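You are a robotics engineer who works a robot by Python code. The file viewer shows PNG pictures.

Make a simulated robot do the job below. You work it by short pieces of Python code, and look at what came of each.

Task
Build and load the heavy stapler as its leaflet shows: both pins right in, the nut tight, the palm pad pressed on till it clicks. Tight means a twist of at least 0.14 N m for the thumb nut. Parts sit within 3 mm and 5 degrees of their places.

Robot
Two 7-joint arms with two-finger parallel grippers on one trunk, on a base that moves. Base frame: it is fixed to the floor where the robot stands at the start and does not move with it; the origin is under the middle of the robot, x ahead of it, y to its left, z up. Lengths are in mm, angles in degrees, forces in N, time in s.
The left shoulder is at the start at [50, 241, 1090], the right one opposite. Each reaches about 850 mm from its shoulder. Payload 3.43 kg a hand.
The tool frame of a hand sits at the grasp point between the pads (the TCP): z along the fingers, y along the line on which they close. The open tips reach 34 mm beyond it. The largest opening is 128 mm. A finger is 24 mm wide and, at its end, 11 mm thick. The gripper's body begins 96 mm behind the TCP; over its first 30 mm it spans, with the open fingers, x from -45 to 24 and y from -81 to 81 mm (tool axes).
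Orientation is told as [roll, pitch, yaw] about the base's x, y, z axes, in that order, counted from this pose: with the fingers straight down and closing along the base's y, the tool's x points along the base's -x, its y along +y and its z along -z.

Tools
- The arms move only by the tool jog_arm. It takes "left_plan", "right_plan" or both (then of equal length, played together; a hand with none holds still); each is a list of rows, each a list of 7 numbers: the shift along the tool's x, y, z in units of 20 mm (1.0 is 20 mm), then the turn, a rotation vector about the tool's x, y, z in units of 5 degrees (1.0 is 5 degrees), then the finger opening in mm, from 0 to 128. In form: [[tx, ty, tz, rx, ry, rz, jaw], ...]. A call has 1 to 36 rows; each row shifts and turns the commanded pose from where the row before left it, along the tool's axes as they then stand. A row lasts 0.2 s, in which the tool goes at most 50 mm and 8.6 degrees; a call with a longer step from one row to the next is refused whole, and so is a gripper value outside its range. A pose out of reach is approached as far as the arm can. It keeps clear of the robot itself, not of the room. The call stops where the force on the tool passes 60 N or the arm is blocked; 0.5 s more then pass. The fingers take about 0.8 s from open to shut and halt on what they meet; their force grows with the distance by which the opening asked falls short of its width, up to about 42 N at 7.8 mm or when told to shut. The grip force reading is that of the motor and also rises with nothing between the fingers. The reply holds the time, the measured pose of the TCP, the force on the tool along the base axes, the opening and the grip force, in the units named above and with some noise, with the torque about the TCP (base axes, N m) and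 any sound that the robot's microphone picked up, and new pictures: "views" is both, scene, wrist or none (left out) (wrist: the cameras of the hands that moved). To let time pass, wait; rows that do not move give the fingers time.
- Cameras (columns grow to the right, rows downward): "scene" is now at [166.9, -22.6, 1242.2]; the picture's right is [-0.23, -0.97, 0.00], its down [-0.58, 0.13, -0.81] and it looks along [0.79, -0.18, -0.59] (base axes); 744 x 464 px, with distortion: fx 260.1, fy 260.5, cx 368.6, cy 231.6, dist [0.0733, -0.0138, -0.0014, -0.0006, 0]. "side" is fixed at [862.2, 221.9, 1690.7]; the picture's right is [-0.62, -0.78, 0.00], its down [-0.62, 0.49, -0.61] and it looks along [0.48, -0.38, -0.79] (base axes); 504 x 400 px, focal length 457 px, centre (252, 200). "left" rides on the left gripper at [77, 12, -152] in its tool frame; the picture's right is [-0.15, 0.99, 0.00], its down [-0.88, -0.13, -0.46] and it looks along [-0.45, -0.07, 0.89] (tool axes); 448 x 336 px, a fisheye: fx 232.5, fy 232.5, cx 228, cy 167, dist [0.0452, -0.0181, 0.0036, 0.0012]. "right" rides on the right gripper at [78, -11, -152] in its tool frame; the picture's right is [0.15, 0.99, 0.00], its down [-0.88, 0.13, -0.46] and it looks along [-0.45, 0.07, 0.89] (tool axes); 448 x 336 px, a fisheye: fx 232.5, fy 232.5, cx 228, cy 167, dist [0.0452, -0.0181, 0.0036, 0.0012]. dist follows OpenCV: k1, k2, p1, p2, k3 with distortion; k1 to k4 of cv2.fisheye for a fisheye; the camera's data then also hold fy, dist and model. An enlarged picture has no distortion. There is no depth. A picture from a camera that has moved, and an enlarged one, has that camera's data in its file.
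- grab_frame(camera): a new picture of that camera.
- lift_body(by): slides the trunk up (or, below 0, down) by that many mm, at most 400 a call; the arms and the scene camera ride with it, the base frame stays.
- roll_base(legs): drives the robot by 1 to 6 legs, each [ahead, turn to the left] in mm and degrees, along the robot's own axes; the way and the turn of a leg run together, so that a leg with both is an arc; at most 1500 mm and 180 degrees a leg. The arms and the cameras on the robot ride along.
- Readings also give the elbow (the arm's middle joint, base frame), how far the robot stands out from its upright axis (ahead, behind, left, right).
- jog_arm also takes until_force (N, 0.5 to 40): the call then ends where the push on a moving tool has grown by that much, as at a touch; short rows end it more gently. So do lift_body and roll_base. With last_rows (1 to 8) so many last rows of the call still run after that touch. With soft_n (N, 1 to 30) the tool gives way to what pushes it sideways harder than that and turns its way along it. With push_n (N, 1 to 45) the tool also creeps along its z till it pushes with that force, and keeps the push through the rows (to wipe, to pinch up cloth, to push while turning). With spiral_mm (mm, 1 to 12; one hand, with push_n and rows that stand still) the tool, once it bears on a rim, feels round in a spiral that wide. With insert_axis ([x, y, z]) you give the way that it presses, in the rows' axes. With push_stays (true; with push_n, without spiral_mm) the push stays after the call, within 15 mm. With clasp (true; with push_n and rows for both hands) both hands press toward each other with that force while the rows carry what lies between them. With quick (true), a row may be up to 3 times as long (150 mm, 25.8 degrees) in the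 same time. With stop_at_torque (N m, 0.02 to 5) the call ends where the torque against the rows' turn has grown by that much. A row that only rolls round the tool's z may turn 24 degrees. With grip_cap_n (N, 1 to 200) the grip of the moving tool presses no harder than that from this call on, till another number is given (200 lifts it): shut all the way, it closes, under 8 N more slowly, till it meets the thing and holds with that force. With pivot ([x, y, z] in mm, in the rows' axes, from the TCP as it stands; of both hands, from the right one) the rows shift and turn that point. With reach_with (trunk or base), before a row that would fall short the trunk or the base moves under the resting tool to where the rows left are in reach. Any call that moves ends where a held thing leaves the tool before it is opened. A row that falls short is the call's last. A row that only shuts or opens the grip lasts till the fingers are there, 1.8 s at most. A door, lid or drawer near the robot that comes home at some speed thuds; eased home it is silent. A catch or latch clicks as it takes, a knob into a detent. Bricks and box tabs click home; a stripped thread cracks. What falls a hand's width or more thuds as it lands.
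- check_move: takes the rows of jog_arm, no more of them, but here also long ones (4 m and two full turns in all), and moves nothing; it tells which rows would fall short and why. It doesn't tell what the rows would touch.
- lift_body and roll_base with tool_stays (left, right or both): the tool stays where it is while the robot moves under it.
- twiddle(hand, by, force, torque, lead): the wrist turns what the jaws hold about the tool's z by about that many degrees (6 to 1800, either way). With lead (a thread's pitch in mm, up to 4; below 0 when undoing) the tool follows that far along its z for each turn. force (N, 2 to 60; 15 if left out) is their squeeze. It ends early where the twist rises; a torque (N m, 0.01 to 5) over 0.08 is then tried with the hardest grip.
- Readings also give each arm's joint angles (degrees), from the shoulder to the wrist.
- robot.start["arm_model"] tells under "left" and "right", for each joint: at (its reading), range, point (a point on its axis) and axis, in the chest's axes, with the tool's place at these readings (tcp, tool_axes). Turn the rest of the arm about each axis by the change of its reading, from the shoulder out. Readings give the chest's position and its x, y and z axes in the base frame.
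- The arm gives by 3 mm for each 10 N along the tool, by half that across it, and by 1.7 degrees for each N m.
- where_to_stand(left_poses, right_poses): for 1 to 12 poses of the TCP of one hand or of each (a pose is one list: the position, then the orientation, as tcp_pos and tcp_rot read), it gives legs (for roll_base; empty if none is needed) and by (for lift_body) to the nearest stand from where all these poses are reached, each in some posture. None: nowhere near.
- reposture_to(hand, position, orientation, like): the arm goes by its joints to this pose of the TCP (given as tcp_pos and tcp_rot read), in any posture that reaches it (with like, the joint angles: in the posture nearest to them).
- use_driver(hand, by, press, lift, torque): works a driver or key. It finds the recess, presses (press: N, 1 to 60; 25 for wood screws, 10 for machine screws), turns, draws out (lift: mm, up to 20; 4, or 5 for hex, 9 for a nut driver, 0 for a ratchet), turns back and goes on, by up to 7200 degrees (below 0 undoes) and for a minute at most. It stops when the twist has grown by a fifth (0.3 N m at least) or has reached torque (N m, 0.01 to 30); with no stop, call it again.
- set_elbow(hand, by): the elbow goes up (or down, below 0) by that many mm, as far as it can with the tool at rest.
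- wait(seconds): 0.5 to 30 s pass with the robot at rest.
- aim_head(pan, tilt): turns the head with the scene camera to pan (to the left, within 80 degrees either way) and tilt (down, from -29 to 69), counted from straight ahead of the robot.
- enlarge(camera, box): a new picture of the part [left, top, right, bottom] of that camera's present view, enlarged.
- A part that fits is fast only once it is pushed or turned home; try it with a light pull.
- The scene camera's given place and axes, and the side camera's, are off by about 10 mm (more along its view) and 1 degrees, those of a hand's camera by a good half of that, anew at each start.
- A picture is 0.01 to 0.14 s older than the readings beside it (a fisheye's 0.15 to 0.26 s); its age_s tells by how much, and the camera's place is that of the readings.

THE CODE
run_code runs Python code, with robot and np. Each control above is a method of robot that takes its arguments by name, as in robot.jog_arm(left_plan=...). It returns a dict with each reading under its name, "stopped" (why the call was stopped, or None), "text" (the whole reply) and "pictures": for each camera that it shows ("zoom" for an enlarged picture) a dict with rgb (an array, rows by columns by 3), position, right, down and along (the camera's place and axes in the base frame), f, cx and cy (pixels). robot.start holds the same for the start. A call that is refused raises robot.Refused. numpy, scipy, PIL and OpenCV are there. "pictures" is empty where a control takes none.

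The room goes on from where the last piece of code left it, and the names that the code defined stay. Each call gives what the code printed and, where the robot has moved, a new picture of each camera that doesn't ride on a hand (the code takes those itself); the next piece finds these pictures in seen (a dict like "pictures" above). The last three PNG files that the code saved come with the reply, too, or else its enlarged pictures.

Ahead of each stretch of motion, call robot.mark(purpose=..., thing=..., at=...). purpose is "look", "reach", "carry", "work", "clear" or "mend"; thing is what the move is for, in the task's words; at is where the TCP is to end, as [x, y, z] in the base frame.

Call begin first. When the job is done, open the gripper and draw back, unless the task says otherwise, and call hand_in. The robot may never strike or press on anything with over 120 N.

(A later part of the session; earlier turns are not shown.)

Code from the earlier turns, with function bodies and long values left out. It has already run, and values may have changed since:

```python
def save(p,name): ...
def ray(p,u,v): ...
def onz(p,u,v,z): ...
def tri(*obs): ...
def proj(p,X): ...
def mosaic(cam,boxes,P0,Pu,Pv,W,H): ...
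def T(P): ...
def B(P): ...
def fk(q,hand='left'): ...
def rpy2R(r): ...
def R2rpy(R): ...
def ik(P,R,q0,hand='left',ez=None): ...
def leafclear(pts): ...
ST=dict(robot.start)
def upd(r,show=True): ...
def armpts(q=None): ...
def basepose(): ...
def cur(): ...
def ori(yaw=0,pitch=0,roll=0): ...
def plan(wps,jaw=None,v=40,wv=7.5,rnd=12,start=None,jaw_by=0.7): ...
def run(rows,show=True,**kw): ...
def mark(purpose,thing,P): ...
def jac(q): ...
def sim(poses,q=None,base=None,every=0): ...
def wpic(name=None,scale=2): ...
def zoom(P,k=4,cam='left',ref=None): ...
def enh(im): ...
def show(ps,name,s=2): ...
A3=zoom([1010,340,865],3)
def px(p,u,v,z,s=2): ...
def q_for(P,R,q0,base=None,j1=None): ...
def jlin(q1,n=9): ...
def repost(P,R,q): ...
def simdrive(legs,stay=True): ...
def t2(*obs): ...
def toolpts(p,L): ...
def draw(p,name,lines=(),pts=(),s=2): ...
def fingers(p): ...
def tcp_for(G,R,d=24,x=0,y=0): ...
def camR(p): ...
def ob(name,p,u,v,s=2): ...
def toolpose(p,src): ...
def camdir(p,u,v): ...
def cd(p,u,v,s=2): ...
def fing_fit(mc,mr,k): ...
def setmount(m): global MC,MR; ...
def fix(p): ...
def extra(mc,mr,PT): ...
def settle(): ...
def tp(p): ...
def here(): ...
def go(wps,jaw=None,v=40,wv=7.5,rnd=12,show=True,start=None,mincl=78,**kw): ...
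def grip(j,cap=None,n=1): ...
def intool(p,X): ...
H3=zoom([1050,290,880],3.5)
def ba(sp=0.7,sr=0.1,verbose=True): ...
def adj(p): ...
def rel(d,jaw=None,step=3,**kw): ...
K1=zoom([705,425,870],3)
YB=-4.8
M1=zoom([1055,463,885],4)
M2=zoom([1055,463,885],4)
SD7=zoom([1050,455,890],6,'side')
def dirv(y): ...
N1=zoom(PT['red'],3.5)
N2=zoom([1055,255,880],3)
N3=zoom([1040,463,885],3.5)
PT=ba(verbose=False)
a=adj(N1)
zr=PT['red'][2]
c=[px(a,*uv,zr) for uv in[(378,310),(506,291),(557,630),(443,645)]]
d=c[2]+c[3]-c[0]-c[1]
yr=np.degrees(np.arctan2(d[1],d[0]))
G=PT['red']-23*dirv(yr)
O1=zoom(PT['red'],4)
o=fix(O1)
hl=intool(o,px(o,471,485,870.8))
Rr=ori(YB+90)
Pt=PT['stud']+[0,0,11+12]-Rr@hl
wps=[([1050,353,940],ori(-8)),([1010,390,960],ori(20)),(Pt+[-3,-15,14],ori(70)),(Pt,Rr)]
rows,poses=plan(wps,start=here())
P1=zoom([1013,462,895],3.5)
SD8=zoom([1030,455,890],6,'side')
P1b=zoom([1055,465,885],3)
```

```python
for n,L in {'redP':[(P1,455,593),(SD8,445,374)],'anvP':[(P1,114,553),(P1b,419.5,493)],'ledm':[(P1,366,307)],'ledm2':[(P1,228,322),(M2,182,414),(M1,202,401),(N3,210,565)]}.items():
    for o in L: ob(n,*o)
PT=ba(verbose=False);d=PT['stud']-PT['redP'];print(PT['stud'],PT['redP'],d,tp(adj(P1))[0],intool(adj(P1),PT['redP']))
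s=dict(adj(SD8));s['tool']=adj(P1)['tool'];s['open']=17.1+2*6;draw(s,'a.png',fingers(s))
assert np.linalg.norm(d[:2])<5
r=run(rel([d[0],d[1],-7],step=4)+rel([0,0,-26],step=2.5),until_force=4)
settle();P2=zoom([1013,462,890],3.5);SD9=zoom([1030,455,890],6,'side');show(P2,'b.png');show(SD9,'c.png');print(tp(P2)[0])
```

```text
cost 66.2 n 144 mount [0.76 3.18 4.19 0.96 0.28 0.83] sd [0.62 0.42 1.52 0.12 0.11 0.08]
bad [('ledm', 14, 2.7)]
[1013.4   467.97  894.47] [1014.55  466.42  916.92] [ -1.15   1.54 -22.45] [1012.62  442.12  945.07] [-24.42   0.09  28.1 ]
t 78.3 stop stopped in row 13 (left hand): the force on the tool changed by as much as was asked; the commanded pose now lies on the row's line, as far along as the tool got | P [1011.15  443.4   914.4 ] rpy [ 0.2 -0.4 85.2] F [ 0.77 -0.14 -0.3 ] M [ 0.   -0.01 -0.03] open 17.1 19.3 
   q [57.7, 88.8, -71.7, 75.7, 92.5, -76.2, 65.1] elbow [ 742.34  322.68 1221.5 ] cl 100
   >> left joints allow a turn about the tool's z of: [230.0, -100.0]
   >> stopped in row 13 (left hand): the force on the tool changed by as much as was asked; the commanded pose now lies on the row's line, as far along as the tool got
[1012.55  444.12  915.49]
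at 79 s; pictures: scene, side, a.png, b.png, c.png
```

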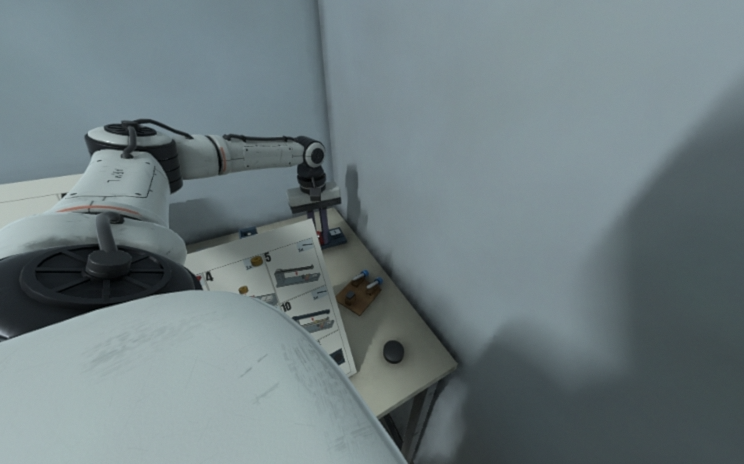

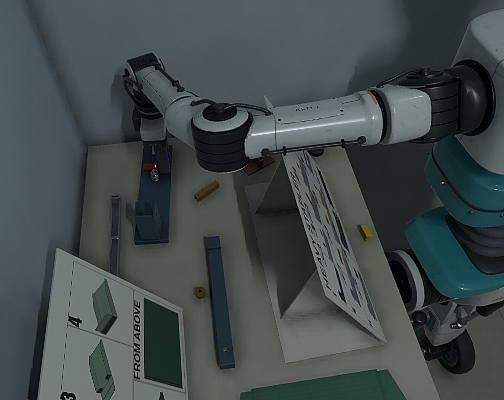

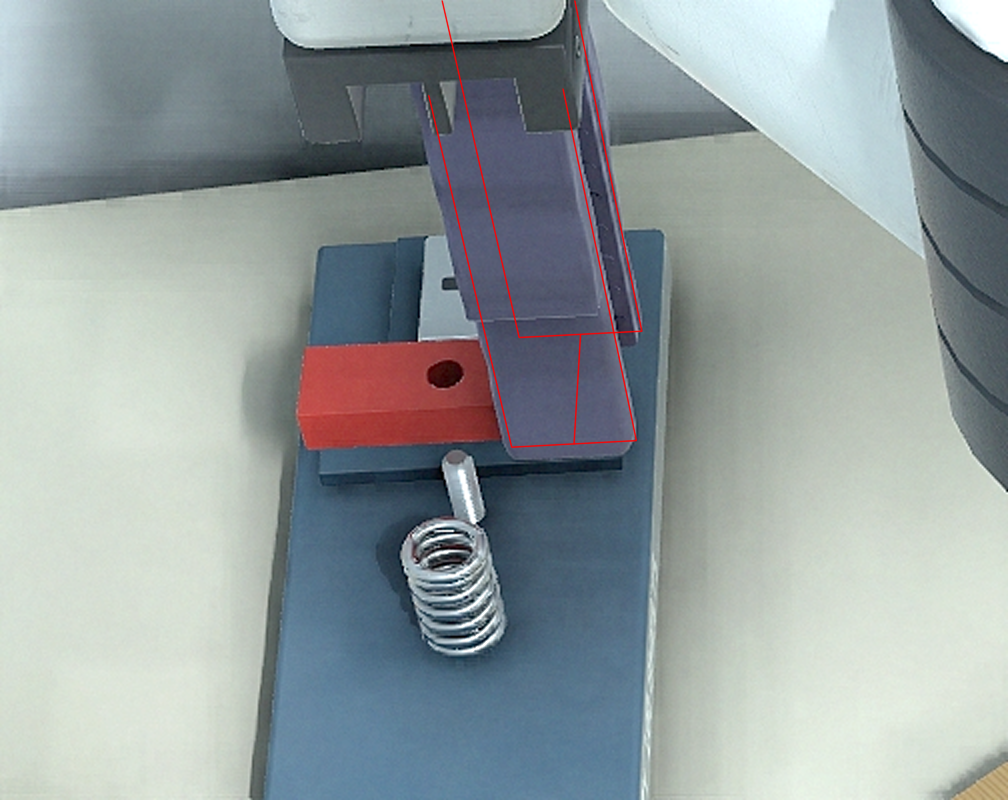

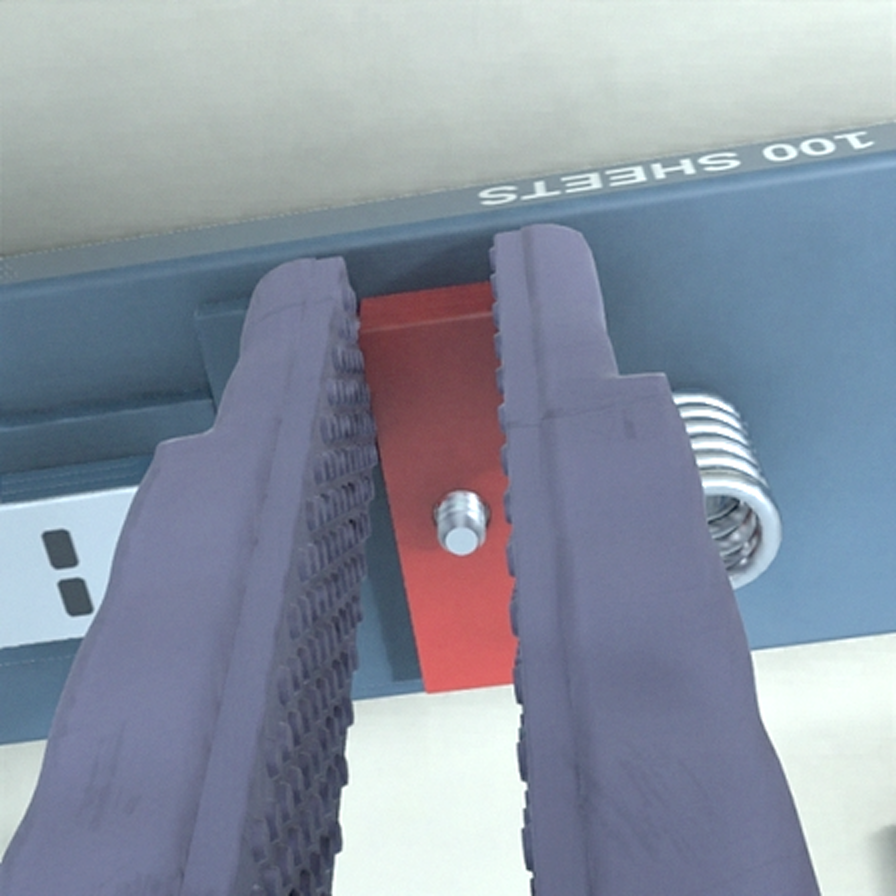

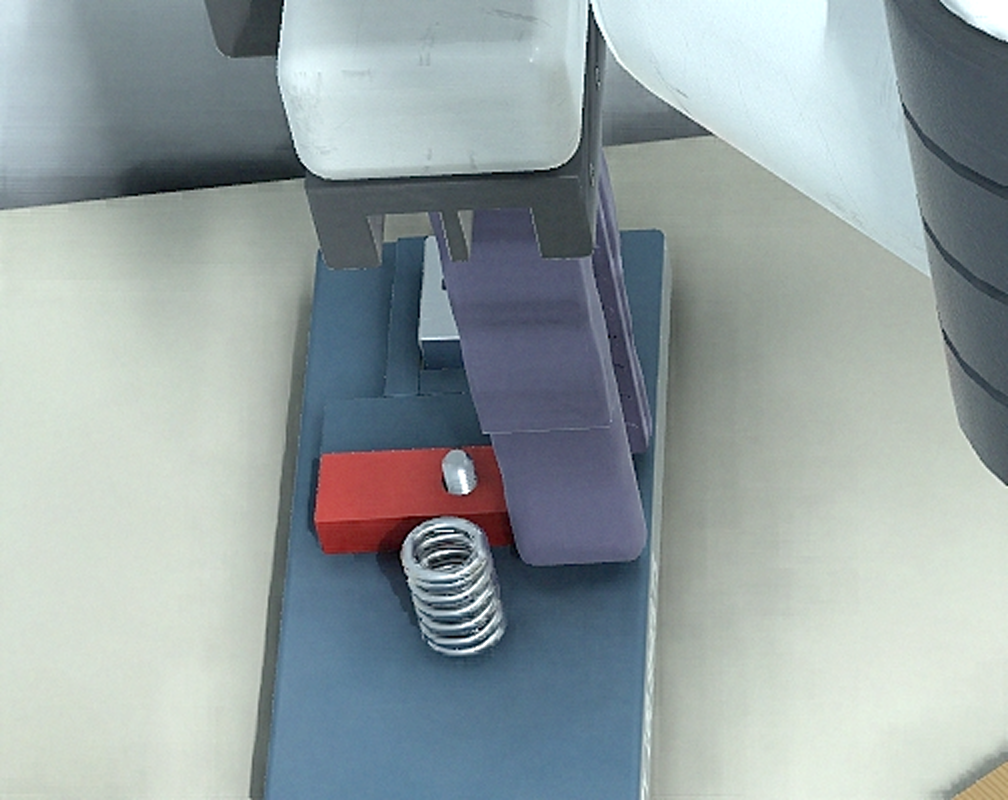

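```python
k=adj(K1);V=[px(k,*uv,PT['nut'][2])-PT['nut'] for uv in[(244,336),(280,341),(308,362),(321,394),(316,430),(296,456),(263,468),(229,463),(200,441),(187,410),(191,375),(212,348)]]
an=np.array([np.degrees(np.arctan2(v[1],v[0])) for v in V]);ph=np.degrees(np.angle(np.exp(1j*np.radians(an*12)).mean()))/12;print(np.linalg.norm(V,axis=1),ph,PT['nut'])
yn=ph+15+30*np.round((85-ph-15)/30);print(yn)
G=PT['nut']
wps=[([1008,440,965],ori(85)),([860,400,1005],ori(yn)),([G[0]+15,G[1],985],ori(yn)),([G[0],G[1],930],ori(yn))]
rows,poses=plan(wps,start=here());sim(poses,every=3)
print(robot.check_move(left_plan=plan(wps+[([G[0],G[1],896],ori(yn))],start=here())[0])['text'])
```

```text
[11.02 11.54 11.73 11.25 10.67 10.63 10.86 11.33 11.51 11.17 10.78 10.75] -8.521031803034933 [681.48 393.74 873.33]
96.47896819696507
0 [1011.  443.  933.] [ 59.  89. -70.  76.  92. -79.  65.] err 0.0 el [ 741.  323. 1223.] cl 101 min 101
3 [936. 420. 985.] [ 60. 106. -71.  93.  97. -80.  72.] err 0.0 el [ 662.  307. 1270.] cl 132 min 101
6 [ 828.  399. 1001.] [ 63. 126. -79. 107. 102. -75.  71.] err 0.0 el [ 575.  255. 1312.] cl 164 min 101
9 [715. 394. 987.] [ 67. 142. -91. 110. 103. -70.  55.] err 0.0 el [ 516.  193. 1322.] cl 169 min 101
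12 [681. 394. 930.] [  71.  142. -103.  107.   98.  -62.   51.] err 0.0 el [ 508.  190. 1303.] cl 136 min 101
every row is in reach
at 79 s; pictures: scene, side
```

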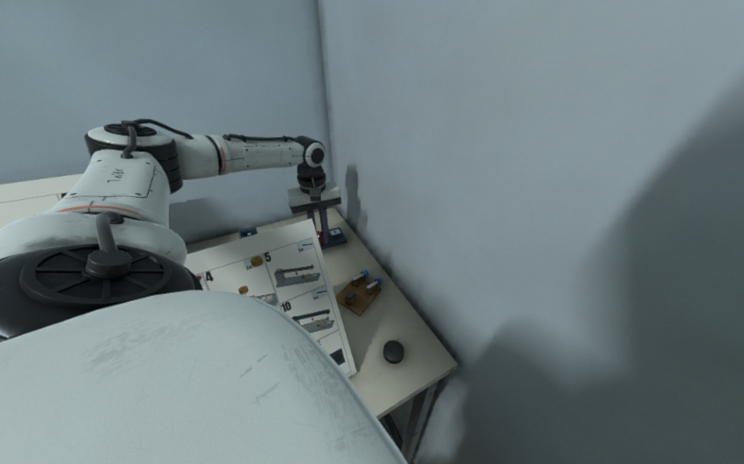

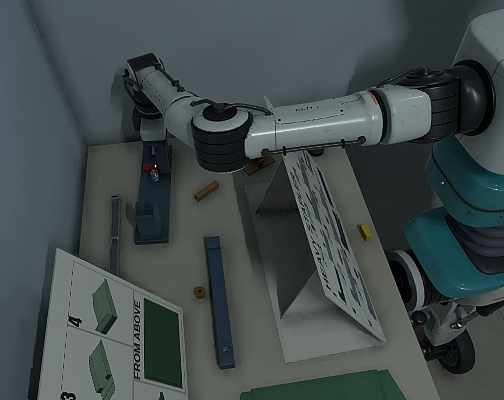

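```python
mark('clear','red paper stop',[1008,440,965])
grip(34,n=1)
mark('reach','thumb nut',[G[0],G[1],897])
r=go(wps,v=38,rnd=16)
settle();Q1=zoom(PT['nut'],3.5);draw(fix(Q1),'a.png',fingers(fix(Q1)),[PT['nut']]);print(tp(Q1)[0])
Q2=zoom([560,357,880],3);Q3=zoom([790,400,890],2.5);show(Q2,'b.png');show(Q3,'c.png')
```

```text
t 79.7 stop None | P [1012.38  444.67  913.5 ] rpy [ 0.2 -0.2 85.1] F [ 0.87  0.49 -0.3 ] M [ 0.   -0.01  0.04] open 34.0 0.1 
   q [57.7, 88.5, -71.7, 75.2, 92.6, -76.4, 64.8] elbow [ 745.1   325.73 1220.3 ] cl 99
   >> left_mean force: [-0.31, -0.12, 1.74]
   >> right_mean force: [0.14, -0.02, 0.11]
   >> left joints allow a turn about the tool's z of: [230.0, -100.0]
t 82.7 stop None | P [681.5  392.24 929.2 ] rpy [-0.2  0.2 96.2] F [ 0.72 -0.05 -0.5 ] M [ 0.01 -0.02  0.01] open 34.0 0.1 
   q [71.9, 143.1, -103.2, 107.5, 97.9, -63.1, 50.3] elbow [ 506.68  187.05 1296.8 ] cl 134
   >> left joints allow a turn about the tool's z of: [220.0, -160.0]
[682.86 394.1  930.48]
at 83 s; pictures: scene, side, a.png, b.png, c.png
```

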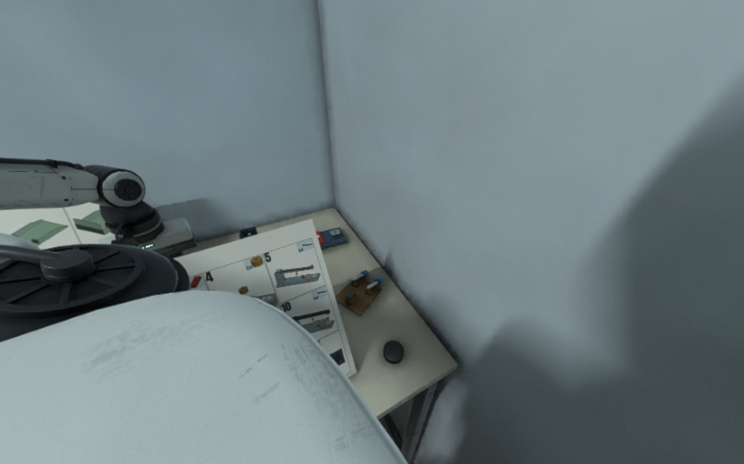

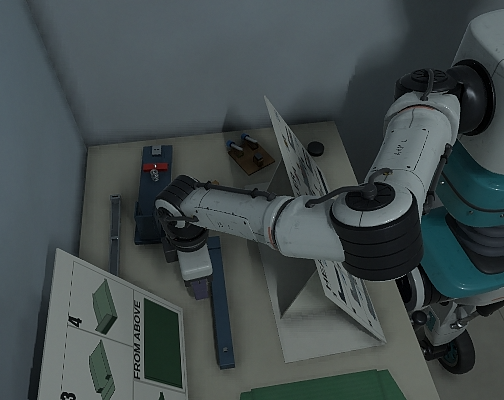

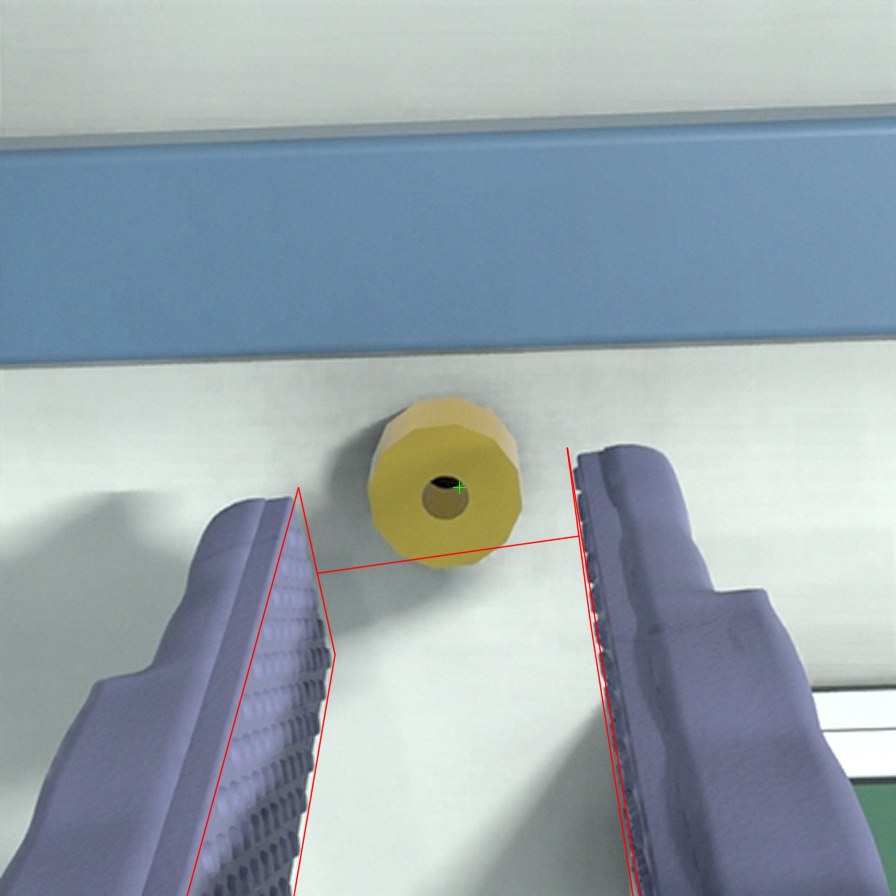

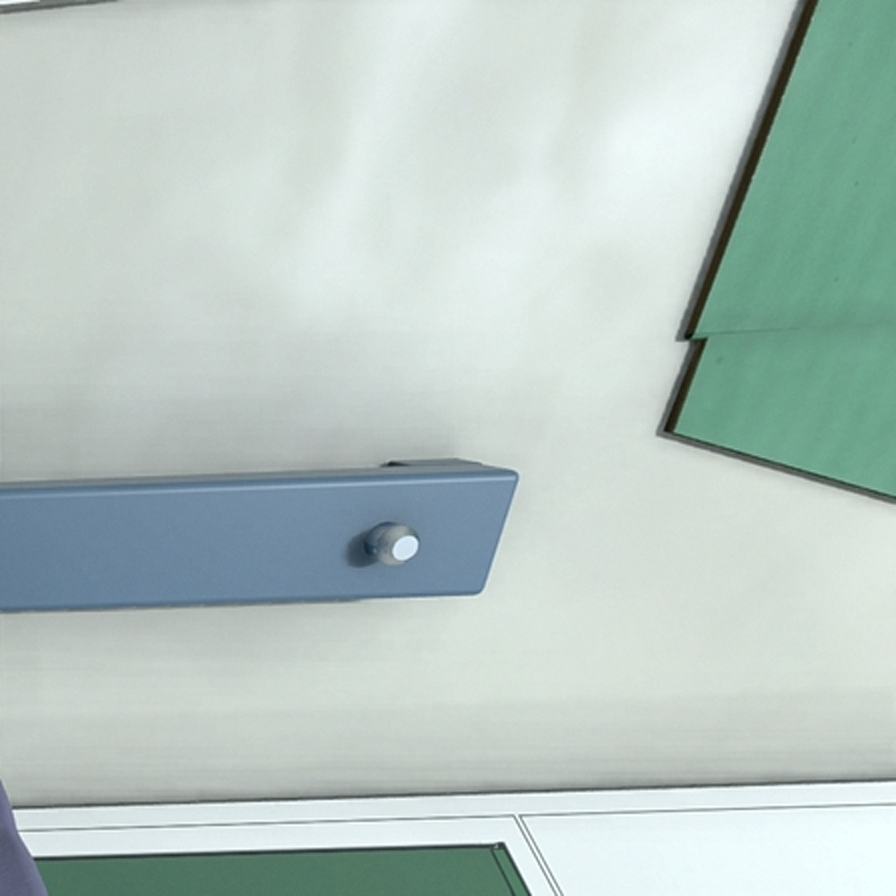

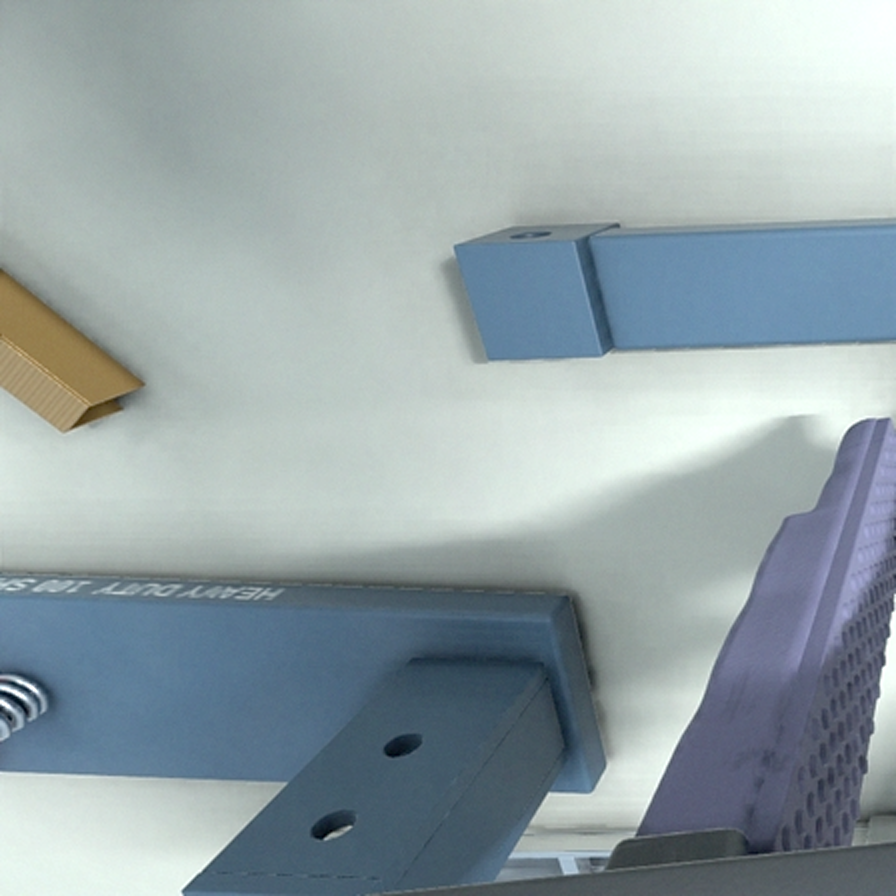

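```python
for n,L in {'nut':[(Q1,445,497)],'lev':[(Q3,575,238)],'lev2':[(Q3,455,247)],'hl':[(Q3,403,745)],'hu':[(Q3,333,825)],'st2':[(Q3,64,432)],'st3':[(Q3,87,404)]}.items():
    for o in L: ob(n,*o)
PT=ba(verbose=False)
for k in ['nut','hl','hu','lev','lev2','stud']: print(k,PT[k])
X0=-0.3
G=PT['nut'];Rn=ori(yn);Pg=G-Rn@[X0,0,0];Pg[2]=898
r=go([(Pg,Rn)],v=18,start=tp(adj(Q1)))
r=grip(0,15)
R1=zoom(PT['nut'],4);draw(fix(R1),'a.png',fingers(fix(R1)),[toolpts(fix(R1),[0,0,25])]);print(tp(R1)[0])
assert 19<ST['left_opening']<24
S=PT['stud'];Re=ori(YB+38);Pt=S-Re@[X0,0,0];Pt[2]=894.5+38+10
mark('carry','thumb nut',Pt-[0,0,12])
r=go([([G[0]+8,G[1],965],ori(90)),([850,400,995],ori(60)),(Pt+[-15,-8,28],Re),(Pt,Re)],v=36,rnd=14)
settle();R2=zoom([1020,465,895],3.2);SD10=zoom([1030,455,890],6,'side');show(R2,'b.png');show(SD10,'c.png');print(tp(R2)[0])
```

```text
cost 73.6 n 151 mount [0.47 3.04 3.72 0.88 0.26 0.83] sd [0.48 0.36 1.48 0.1  0.09 0.08]
bad [('ledm', 14, 2.7)]
nut [682.05 394.32 874.61]
hl [835.22 463.69 915.05]
hu [834.91 463.43 941.47]
lev [768.82 342.44 887.36]
lev2 [795.61 342.66 888.87]
stud [1013.61  468.16  895.35]
t 84.4 stop None | P [682.56 392.61 896.7 ] rpy [-0.2  0.2 96.2] F [ 0.06 -0.31 -0.5 ] M [0.04 0.03 0.04] open 34.0 0.0 
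   q [73.7, 140.4, -108.8, 105.7, 95.5, -58.8, 51.3] elbow [ 511.53  198.18 1286.8 ] cl 121
   >> left joints allow a turn about the tool's z of: [220.0, -120.0]
t 86.1 stop None | P [683.06 392.54 897.1 ] rpy [ 0.2  0.1 96.5] F [ 0.21  0.23 -0.1 ] M [-0.01  0.   -0.04] open 20.9 12.7 
   q [73.3, 140.3, -108.6, 106.1, 95.1, -58.7, 52.1] elbow [ 515.21  197.97 1288.5 ] cl 121
   >> left_mean force: [-0.09, 0.28, -0.12]
   >> right_mean force: [-0.02, 0.0, -0.01]
   >> left joints allow a turn about the tool's z of: [220.0, -120.0]
[682.07 393.64 897.29]
t 89.3 stop None | P [1011.59  468.01  943.3 ] rpy [-0.3 -0.3 33.3] F [0.57 0.21 1.  ] M [ 0.02  0.04 -0.01] open 20.9 13.0 
   q [63.7, 87.7, -72.0, 69.4, 92.1, -81.7, 8.0] elbow [ 750.27  322.69 1221.7 ] cl 100
   >> left joints allow a turn about the tool's z of: [180.0, -160.0]
[1011.01  467.95  944.59]
at 90 s; pictures: scene, side, a.png, b.png, c.png
```

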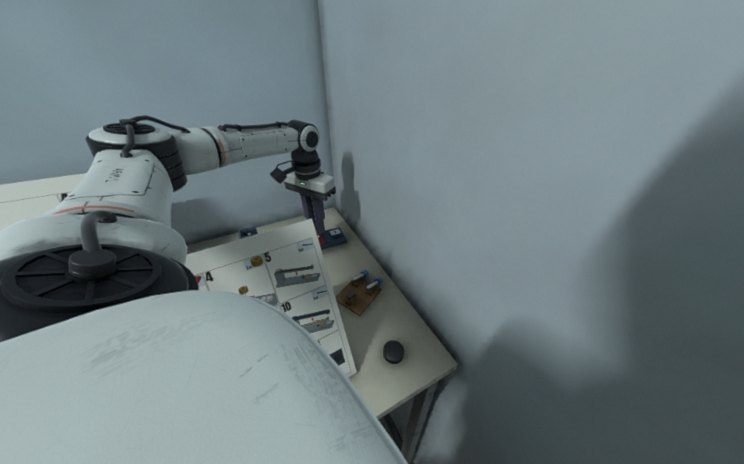

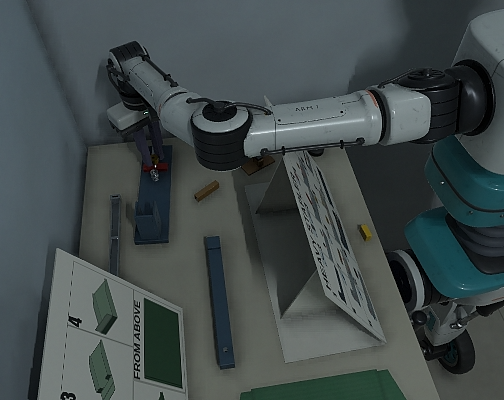

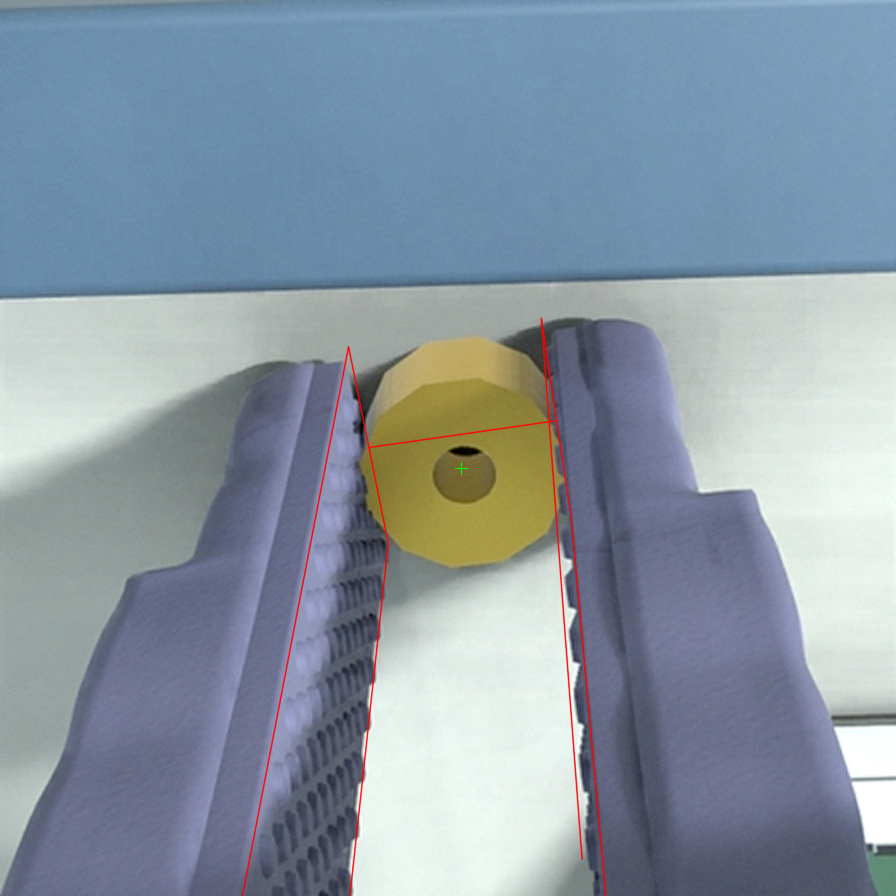

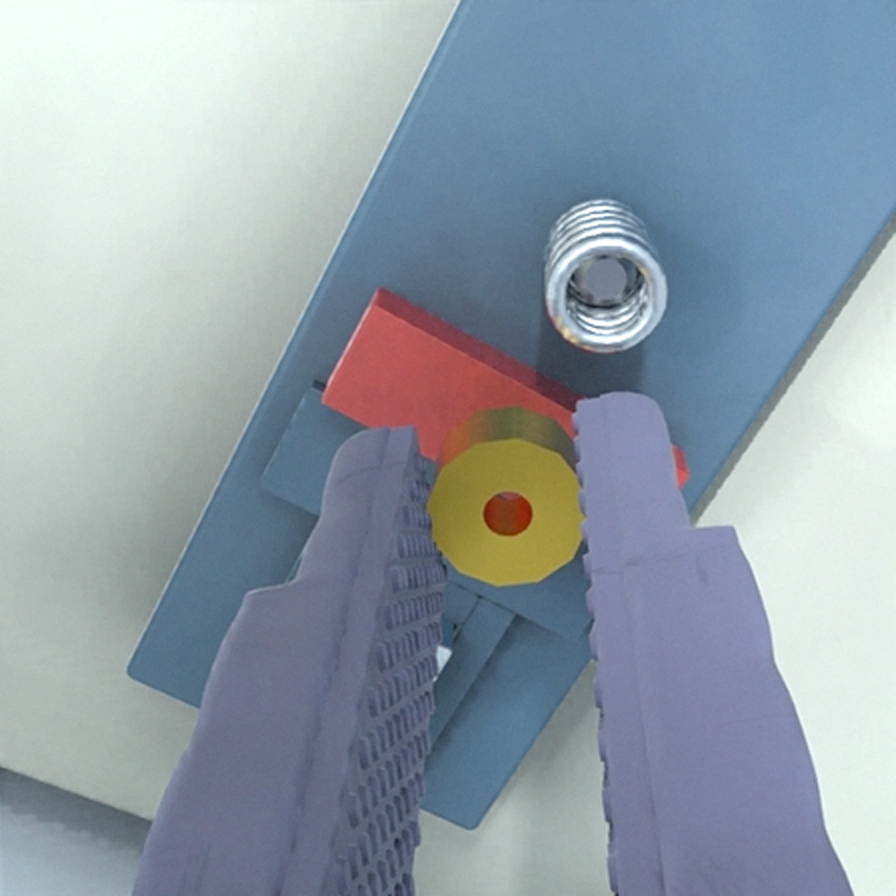

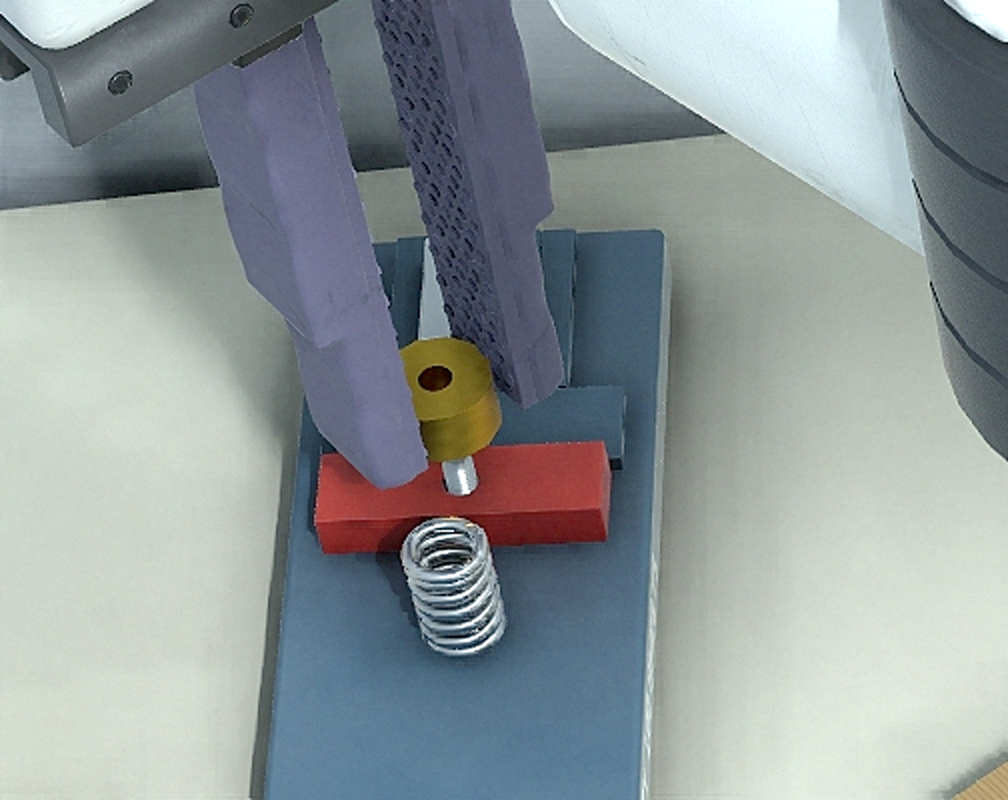

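```python
for n,L in {'nutR':[(R2,508,514),(SD10,435,378)],'peg':[(R2,603,280)],'ledm2':[(R2,261,487)],'r1':[(R2,321,402),(SD10,605,441)],'r2':[(R2,373,303),(SD10,603,507)],'sprP':[(R2,607,294),(SD10,444,552),(N3,477,88)]}.items():
    for o in L: ob(n,*o)
PT=ba(verbose=False);d=PT['stud']-PT['nutR'];print(PT['stud'],PT['nutR'],d,tp(adj(R2))[0],intool(adj(R2),PT['nutR']),PT['sprP'],PT['r1'],PT['r2'])
assert np.linalg.norm(d[:2])<5
r=run(rel([d[0],d[1],-5],step=3)+rel([0,0,-14],step=1.5),until_force=3)
settle();R3=zoom([1020,465,895],3.2);SD11=zoom([1030,455,890],6,'side');show(R3,'b.png');show(SD11,'c.png');print(tp(R3)[0])
```

```text
cost 77.6 n 162 mount [0.43 3.06 3.63 0.87 0.28 0.85] sd [0.47 0.36 1.48 0.1  0.09 0.07]
bad [('ledm', 14, 2.8)]
[1013.63  468.23  895.24] [1011.26  468.23  920.72] [  2.37   0.   -25.47] [1010.82  467.66  945.2 ] [-0.57  0.27 24.48] [983.01 470.39 902.16] [1019.85  439.97  888.31] [1001.74  441.43  888.93]
t 92.6 stop stopped in row 11 (left hand): the force on the tool changed by as much as was asked; the commanded pose now lies on the row's line, as far along as the tool got | P [1013.59  468.33  929.9 ] rpy [-0.2 -0.3 33.4] F [-0.1   0.17 -0.3 ] M [-0.    0.04 -0.02] open 20.9 12.3 
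   q [62.3, 86.7, -72.6, 68.4, 92.5, -79.6, 7.9] elbow [ 754.33  323.03 1220.2 ] cl 98
   >> left joints allow a turn about the tool's z of: [180.0, -160.0]
   >> stopped in row 11 (left hand): the force on the tool changed by as much as was asked; the commanded pose now lies on the row's line, as far along as the tool got
[1014.58  468.35  928.4 ]
at 93 s; pictures: scene, side, b.png, c.png
```

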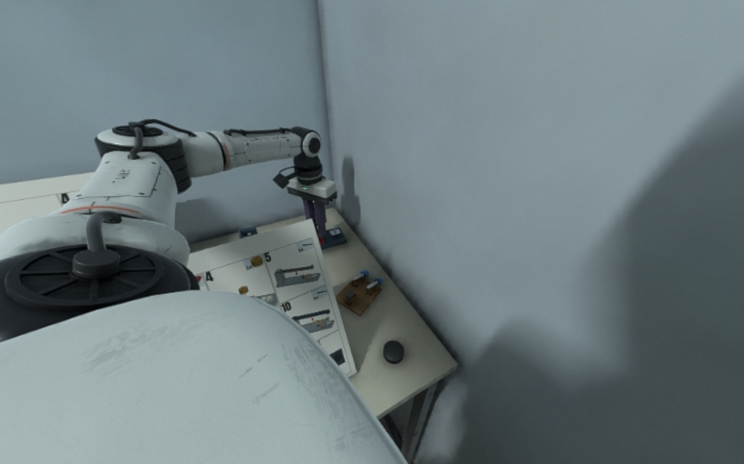

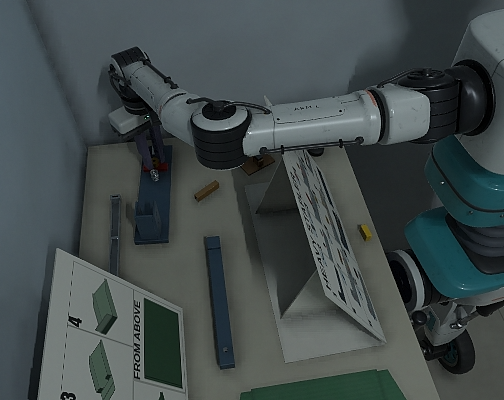

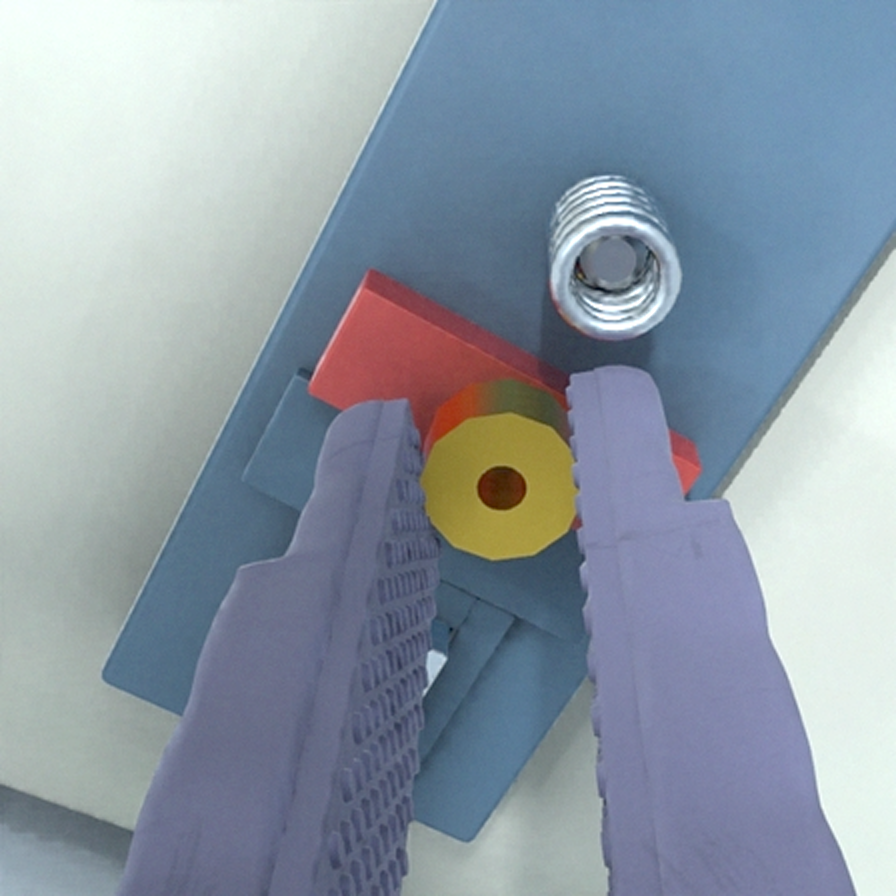

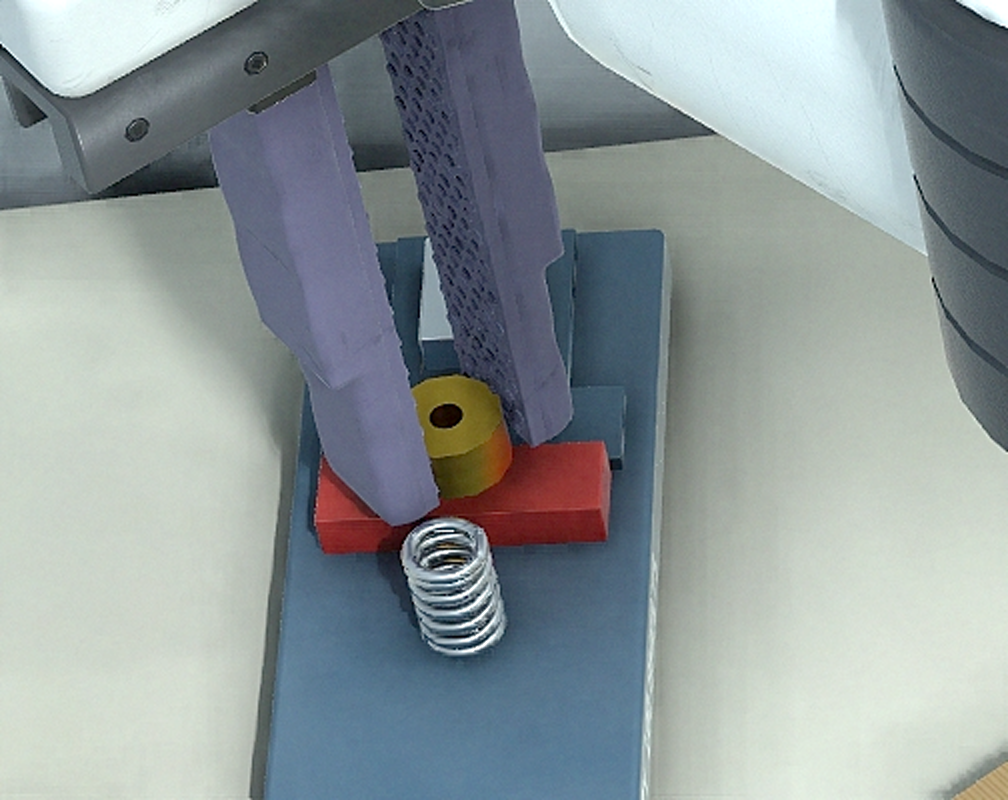

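```python
mark('work','thumb nut',[1013.6,468.2,925.5])
r=run([[0,0,0,0,0,13/5,0]]*6,push_n=3,stop_at_torque=0.15)
R4=zoom([1020,465,895],3.2);SD12=zoom([1030,455,890],6,'side');show(R4,'b.png');show(SD12,'c.png');print(tp(R4)[0])
```

```text
t 94.9 stop None | P [1013.8   466.73  927.4 ] rpy [ -0.2   0.  -45. ] F [-2.71 -2.11  2.5 ] M [0.02 0.02 0.04] open 19.9 12.4 
   q [59.1, 86.2, -69.6, 68.1, 92.1, -79.7, -70.4] elbow [ 759.3   326.42 1212.6 ] cl 96
   >> left joints allow a turn about the tool's z of: [100.0, -240.0]
[1013.66  466.79  926.78]
at 95 s; pictures: scene, side, b.png, c.png
```

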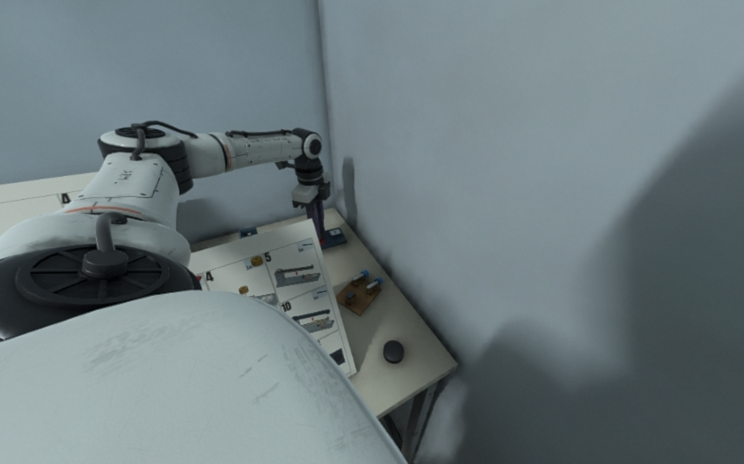

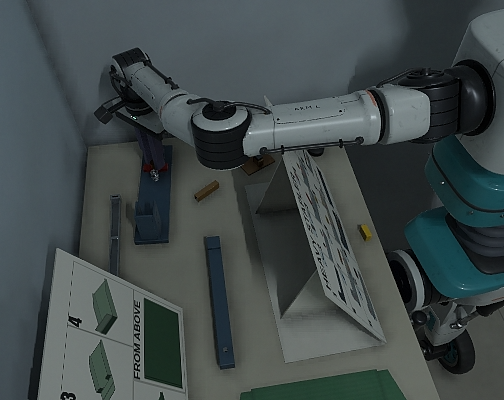

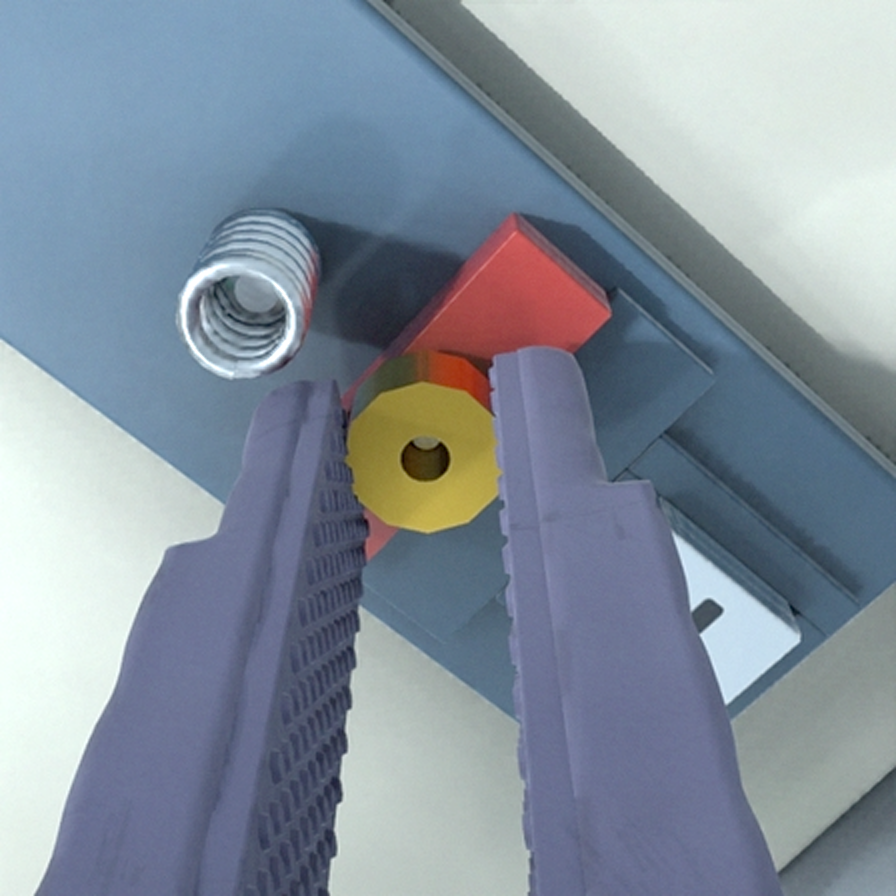

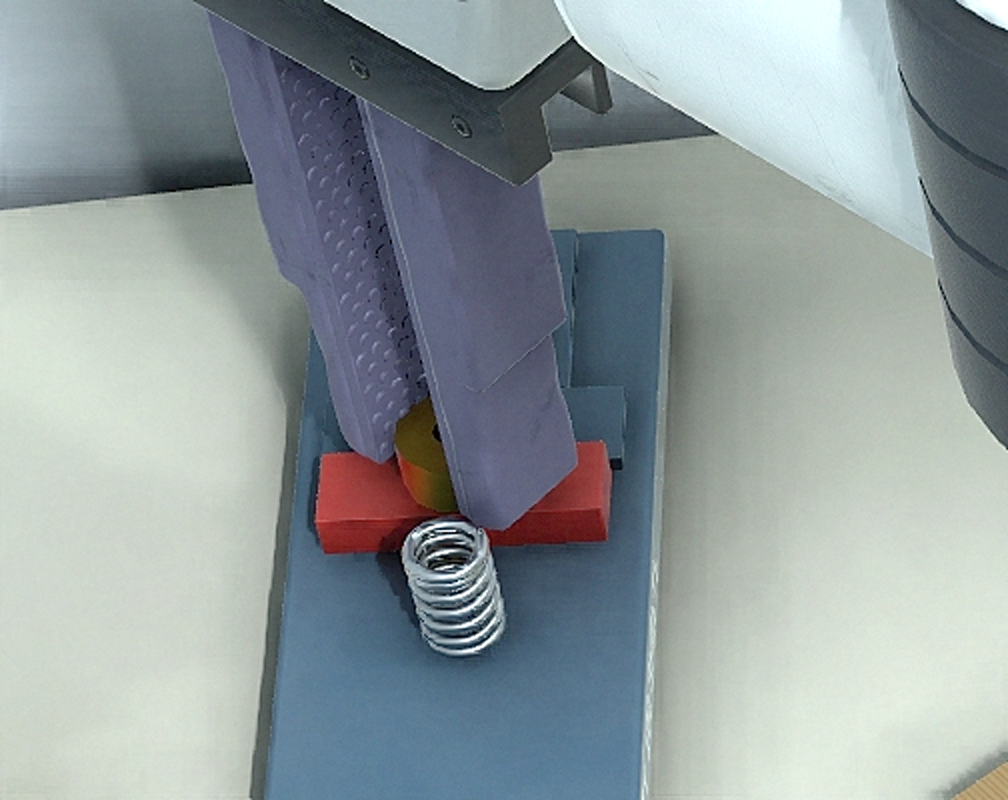

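```python
for n,L in {'sprP':[(R4,241,318)],'ledge':[(R4,617,289)],'r3':[(R4,612,314),(SD10,319,454)],'r4':[(R4,517,227),(SD10,314,521)]}.items():
    for o in L: ob(n,*o)
PT=ba(verbose=False);a=adj(R4);print(tp(a)[0],[px(a,426,458,z) for z in(901,903,905)],PT['stud'])
r=run([[0,0,0,0,0,0,29]]+[[0,0,0,0,0,-19/5,29]]*4)
R5=zoom([1020,465,895],3.2);SD13=zoom([1030,455,890],6,'side');show(R5,'b.png');show(SD13,'c.png');print(tp(R5)[0])
```

```text
cost 83.4 n 168 mount [0.53 3.04 3.49 0.86 0.29 0.85] sd [0.45 0.36 1.47 0.09 0.09 0.07]
bad [('ledm', 14, 2.8)]
[1014.09  467.36  927.31] [array([1014.1 ,  467.65,  901.  ]), array([1013.58,  468.4 ,  903.  ]), array([1013.07,  469.16,  905.  ])] [1013.44  468.17  895.25]
t 96.7 stop None | P [1015.12  469.08  925.8 ] rpy [ 0.1 -0.1 31.4] F [-0.62 -0.12 -0.1 ] M [-0.03 -0.01 -0.01] open 28.8 0.0 
   q [56.6, 86.2, -66.9, 68.1, 91.8, -79.6, 6.1] elbow [ 759.3   326.42 1212.6 ] cl 96
   >> left joints allow a turn about the tool's z of: [170.0, -160.0]
[1014.76  467.55  925.63]
at 97 s; pictures: scene, side, b.png, c.png
```

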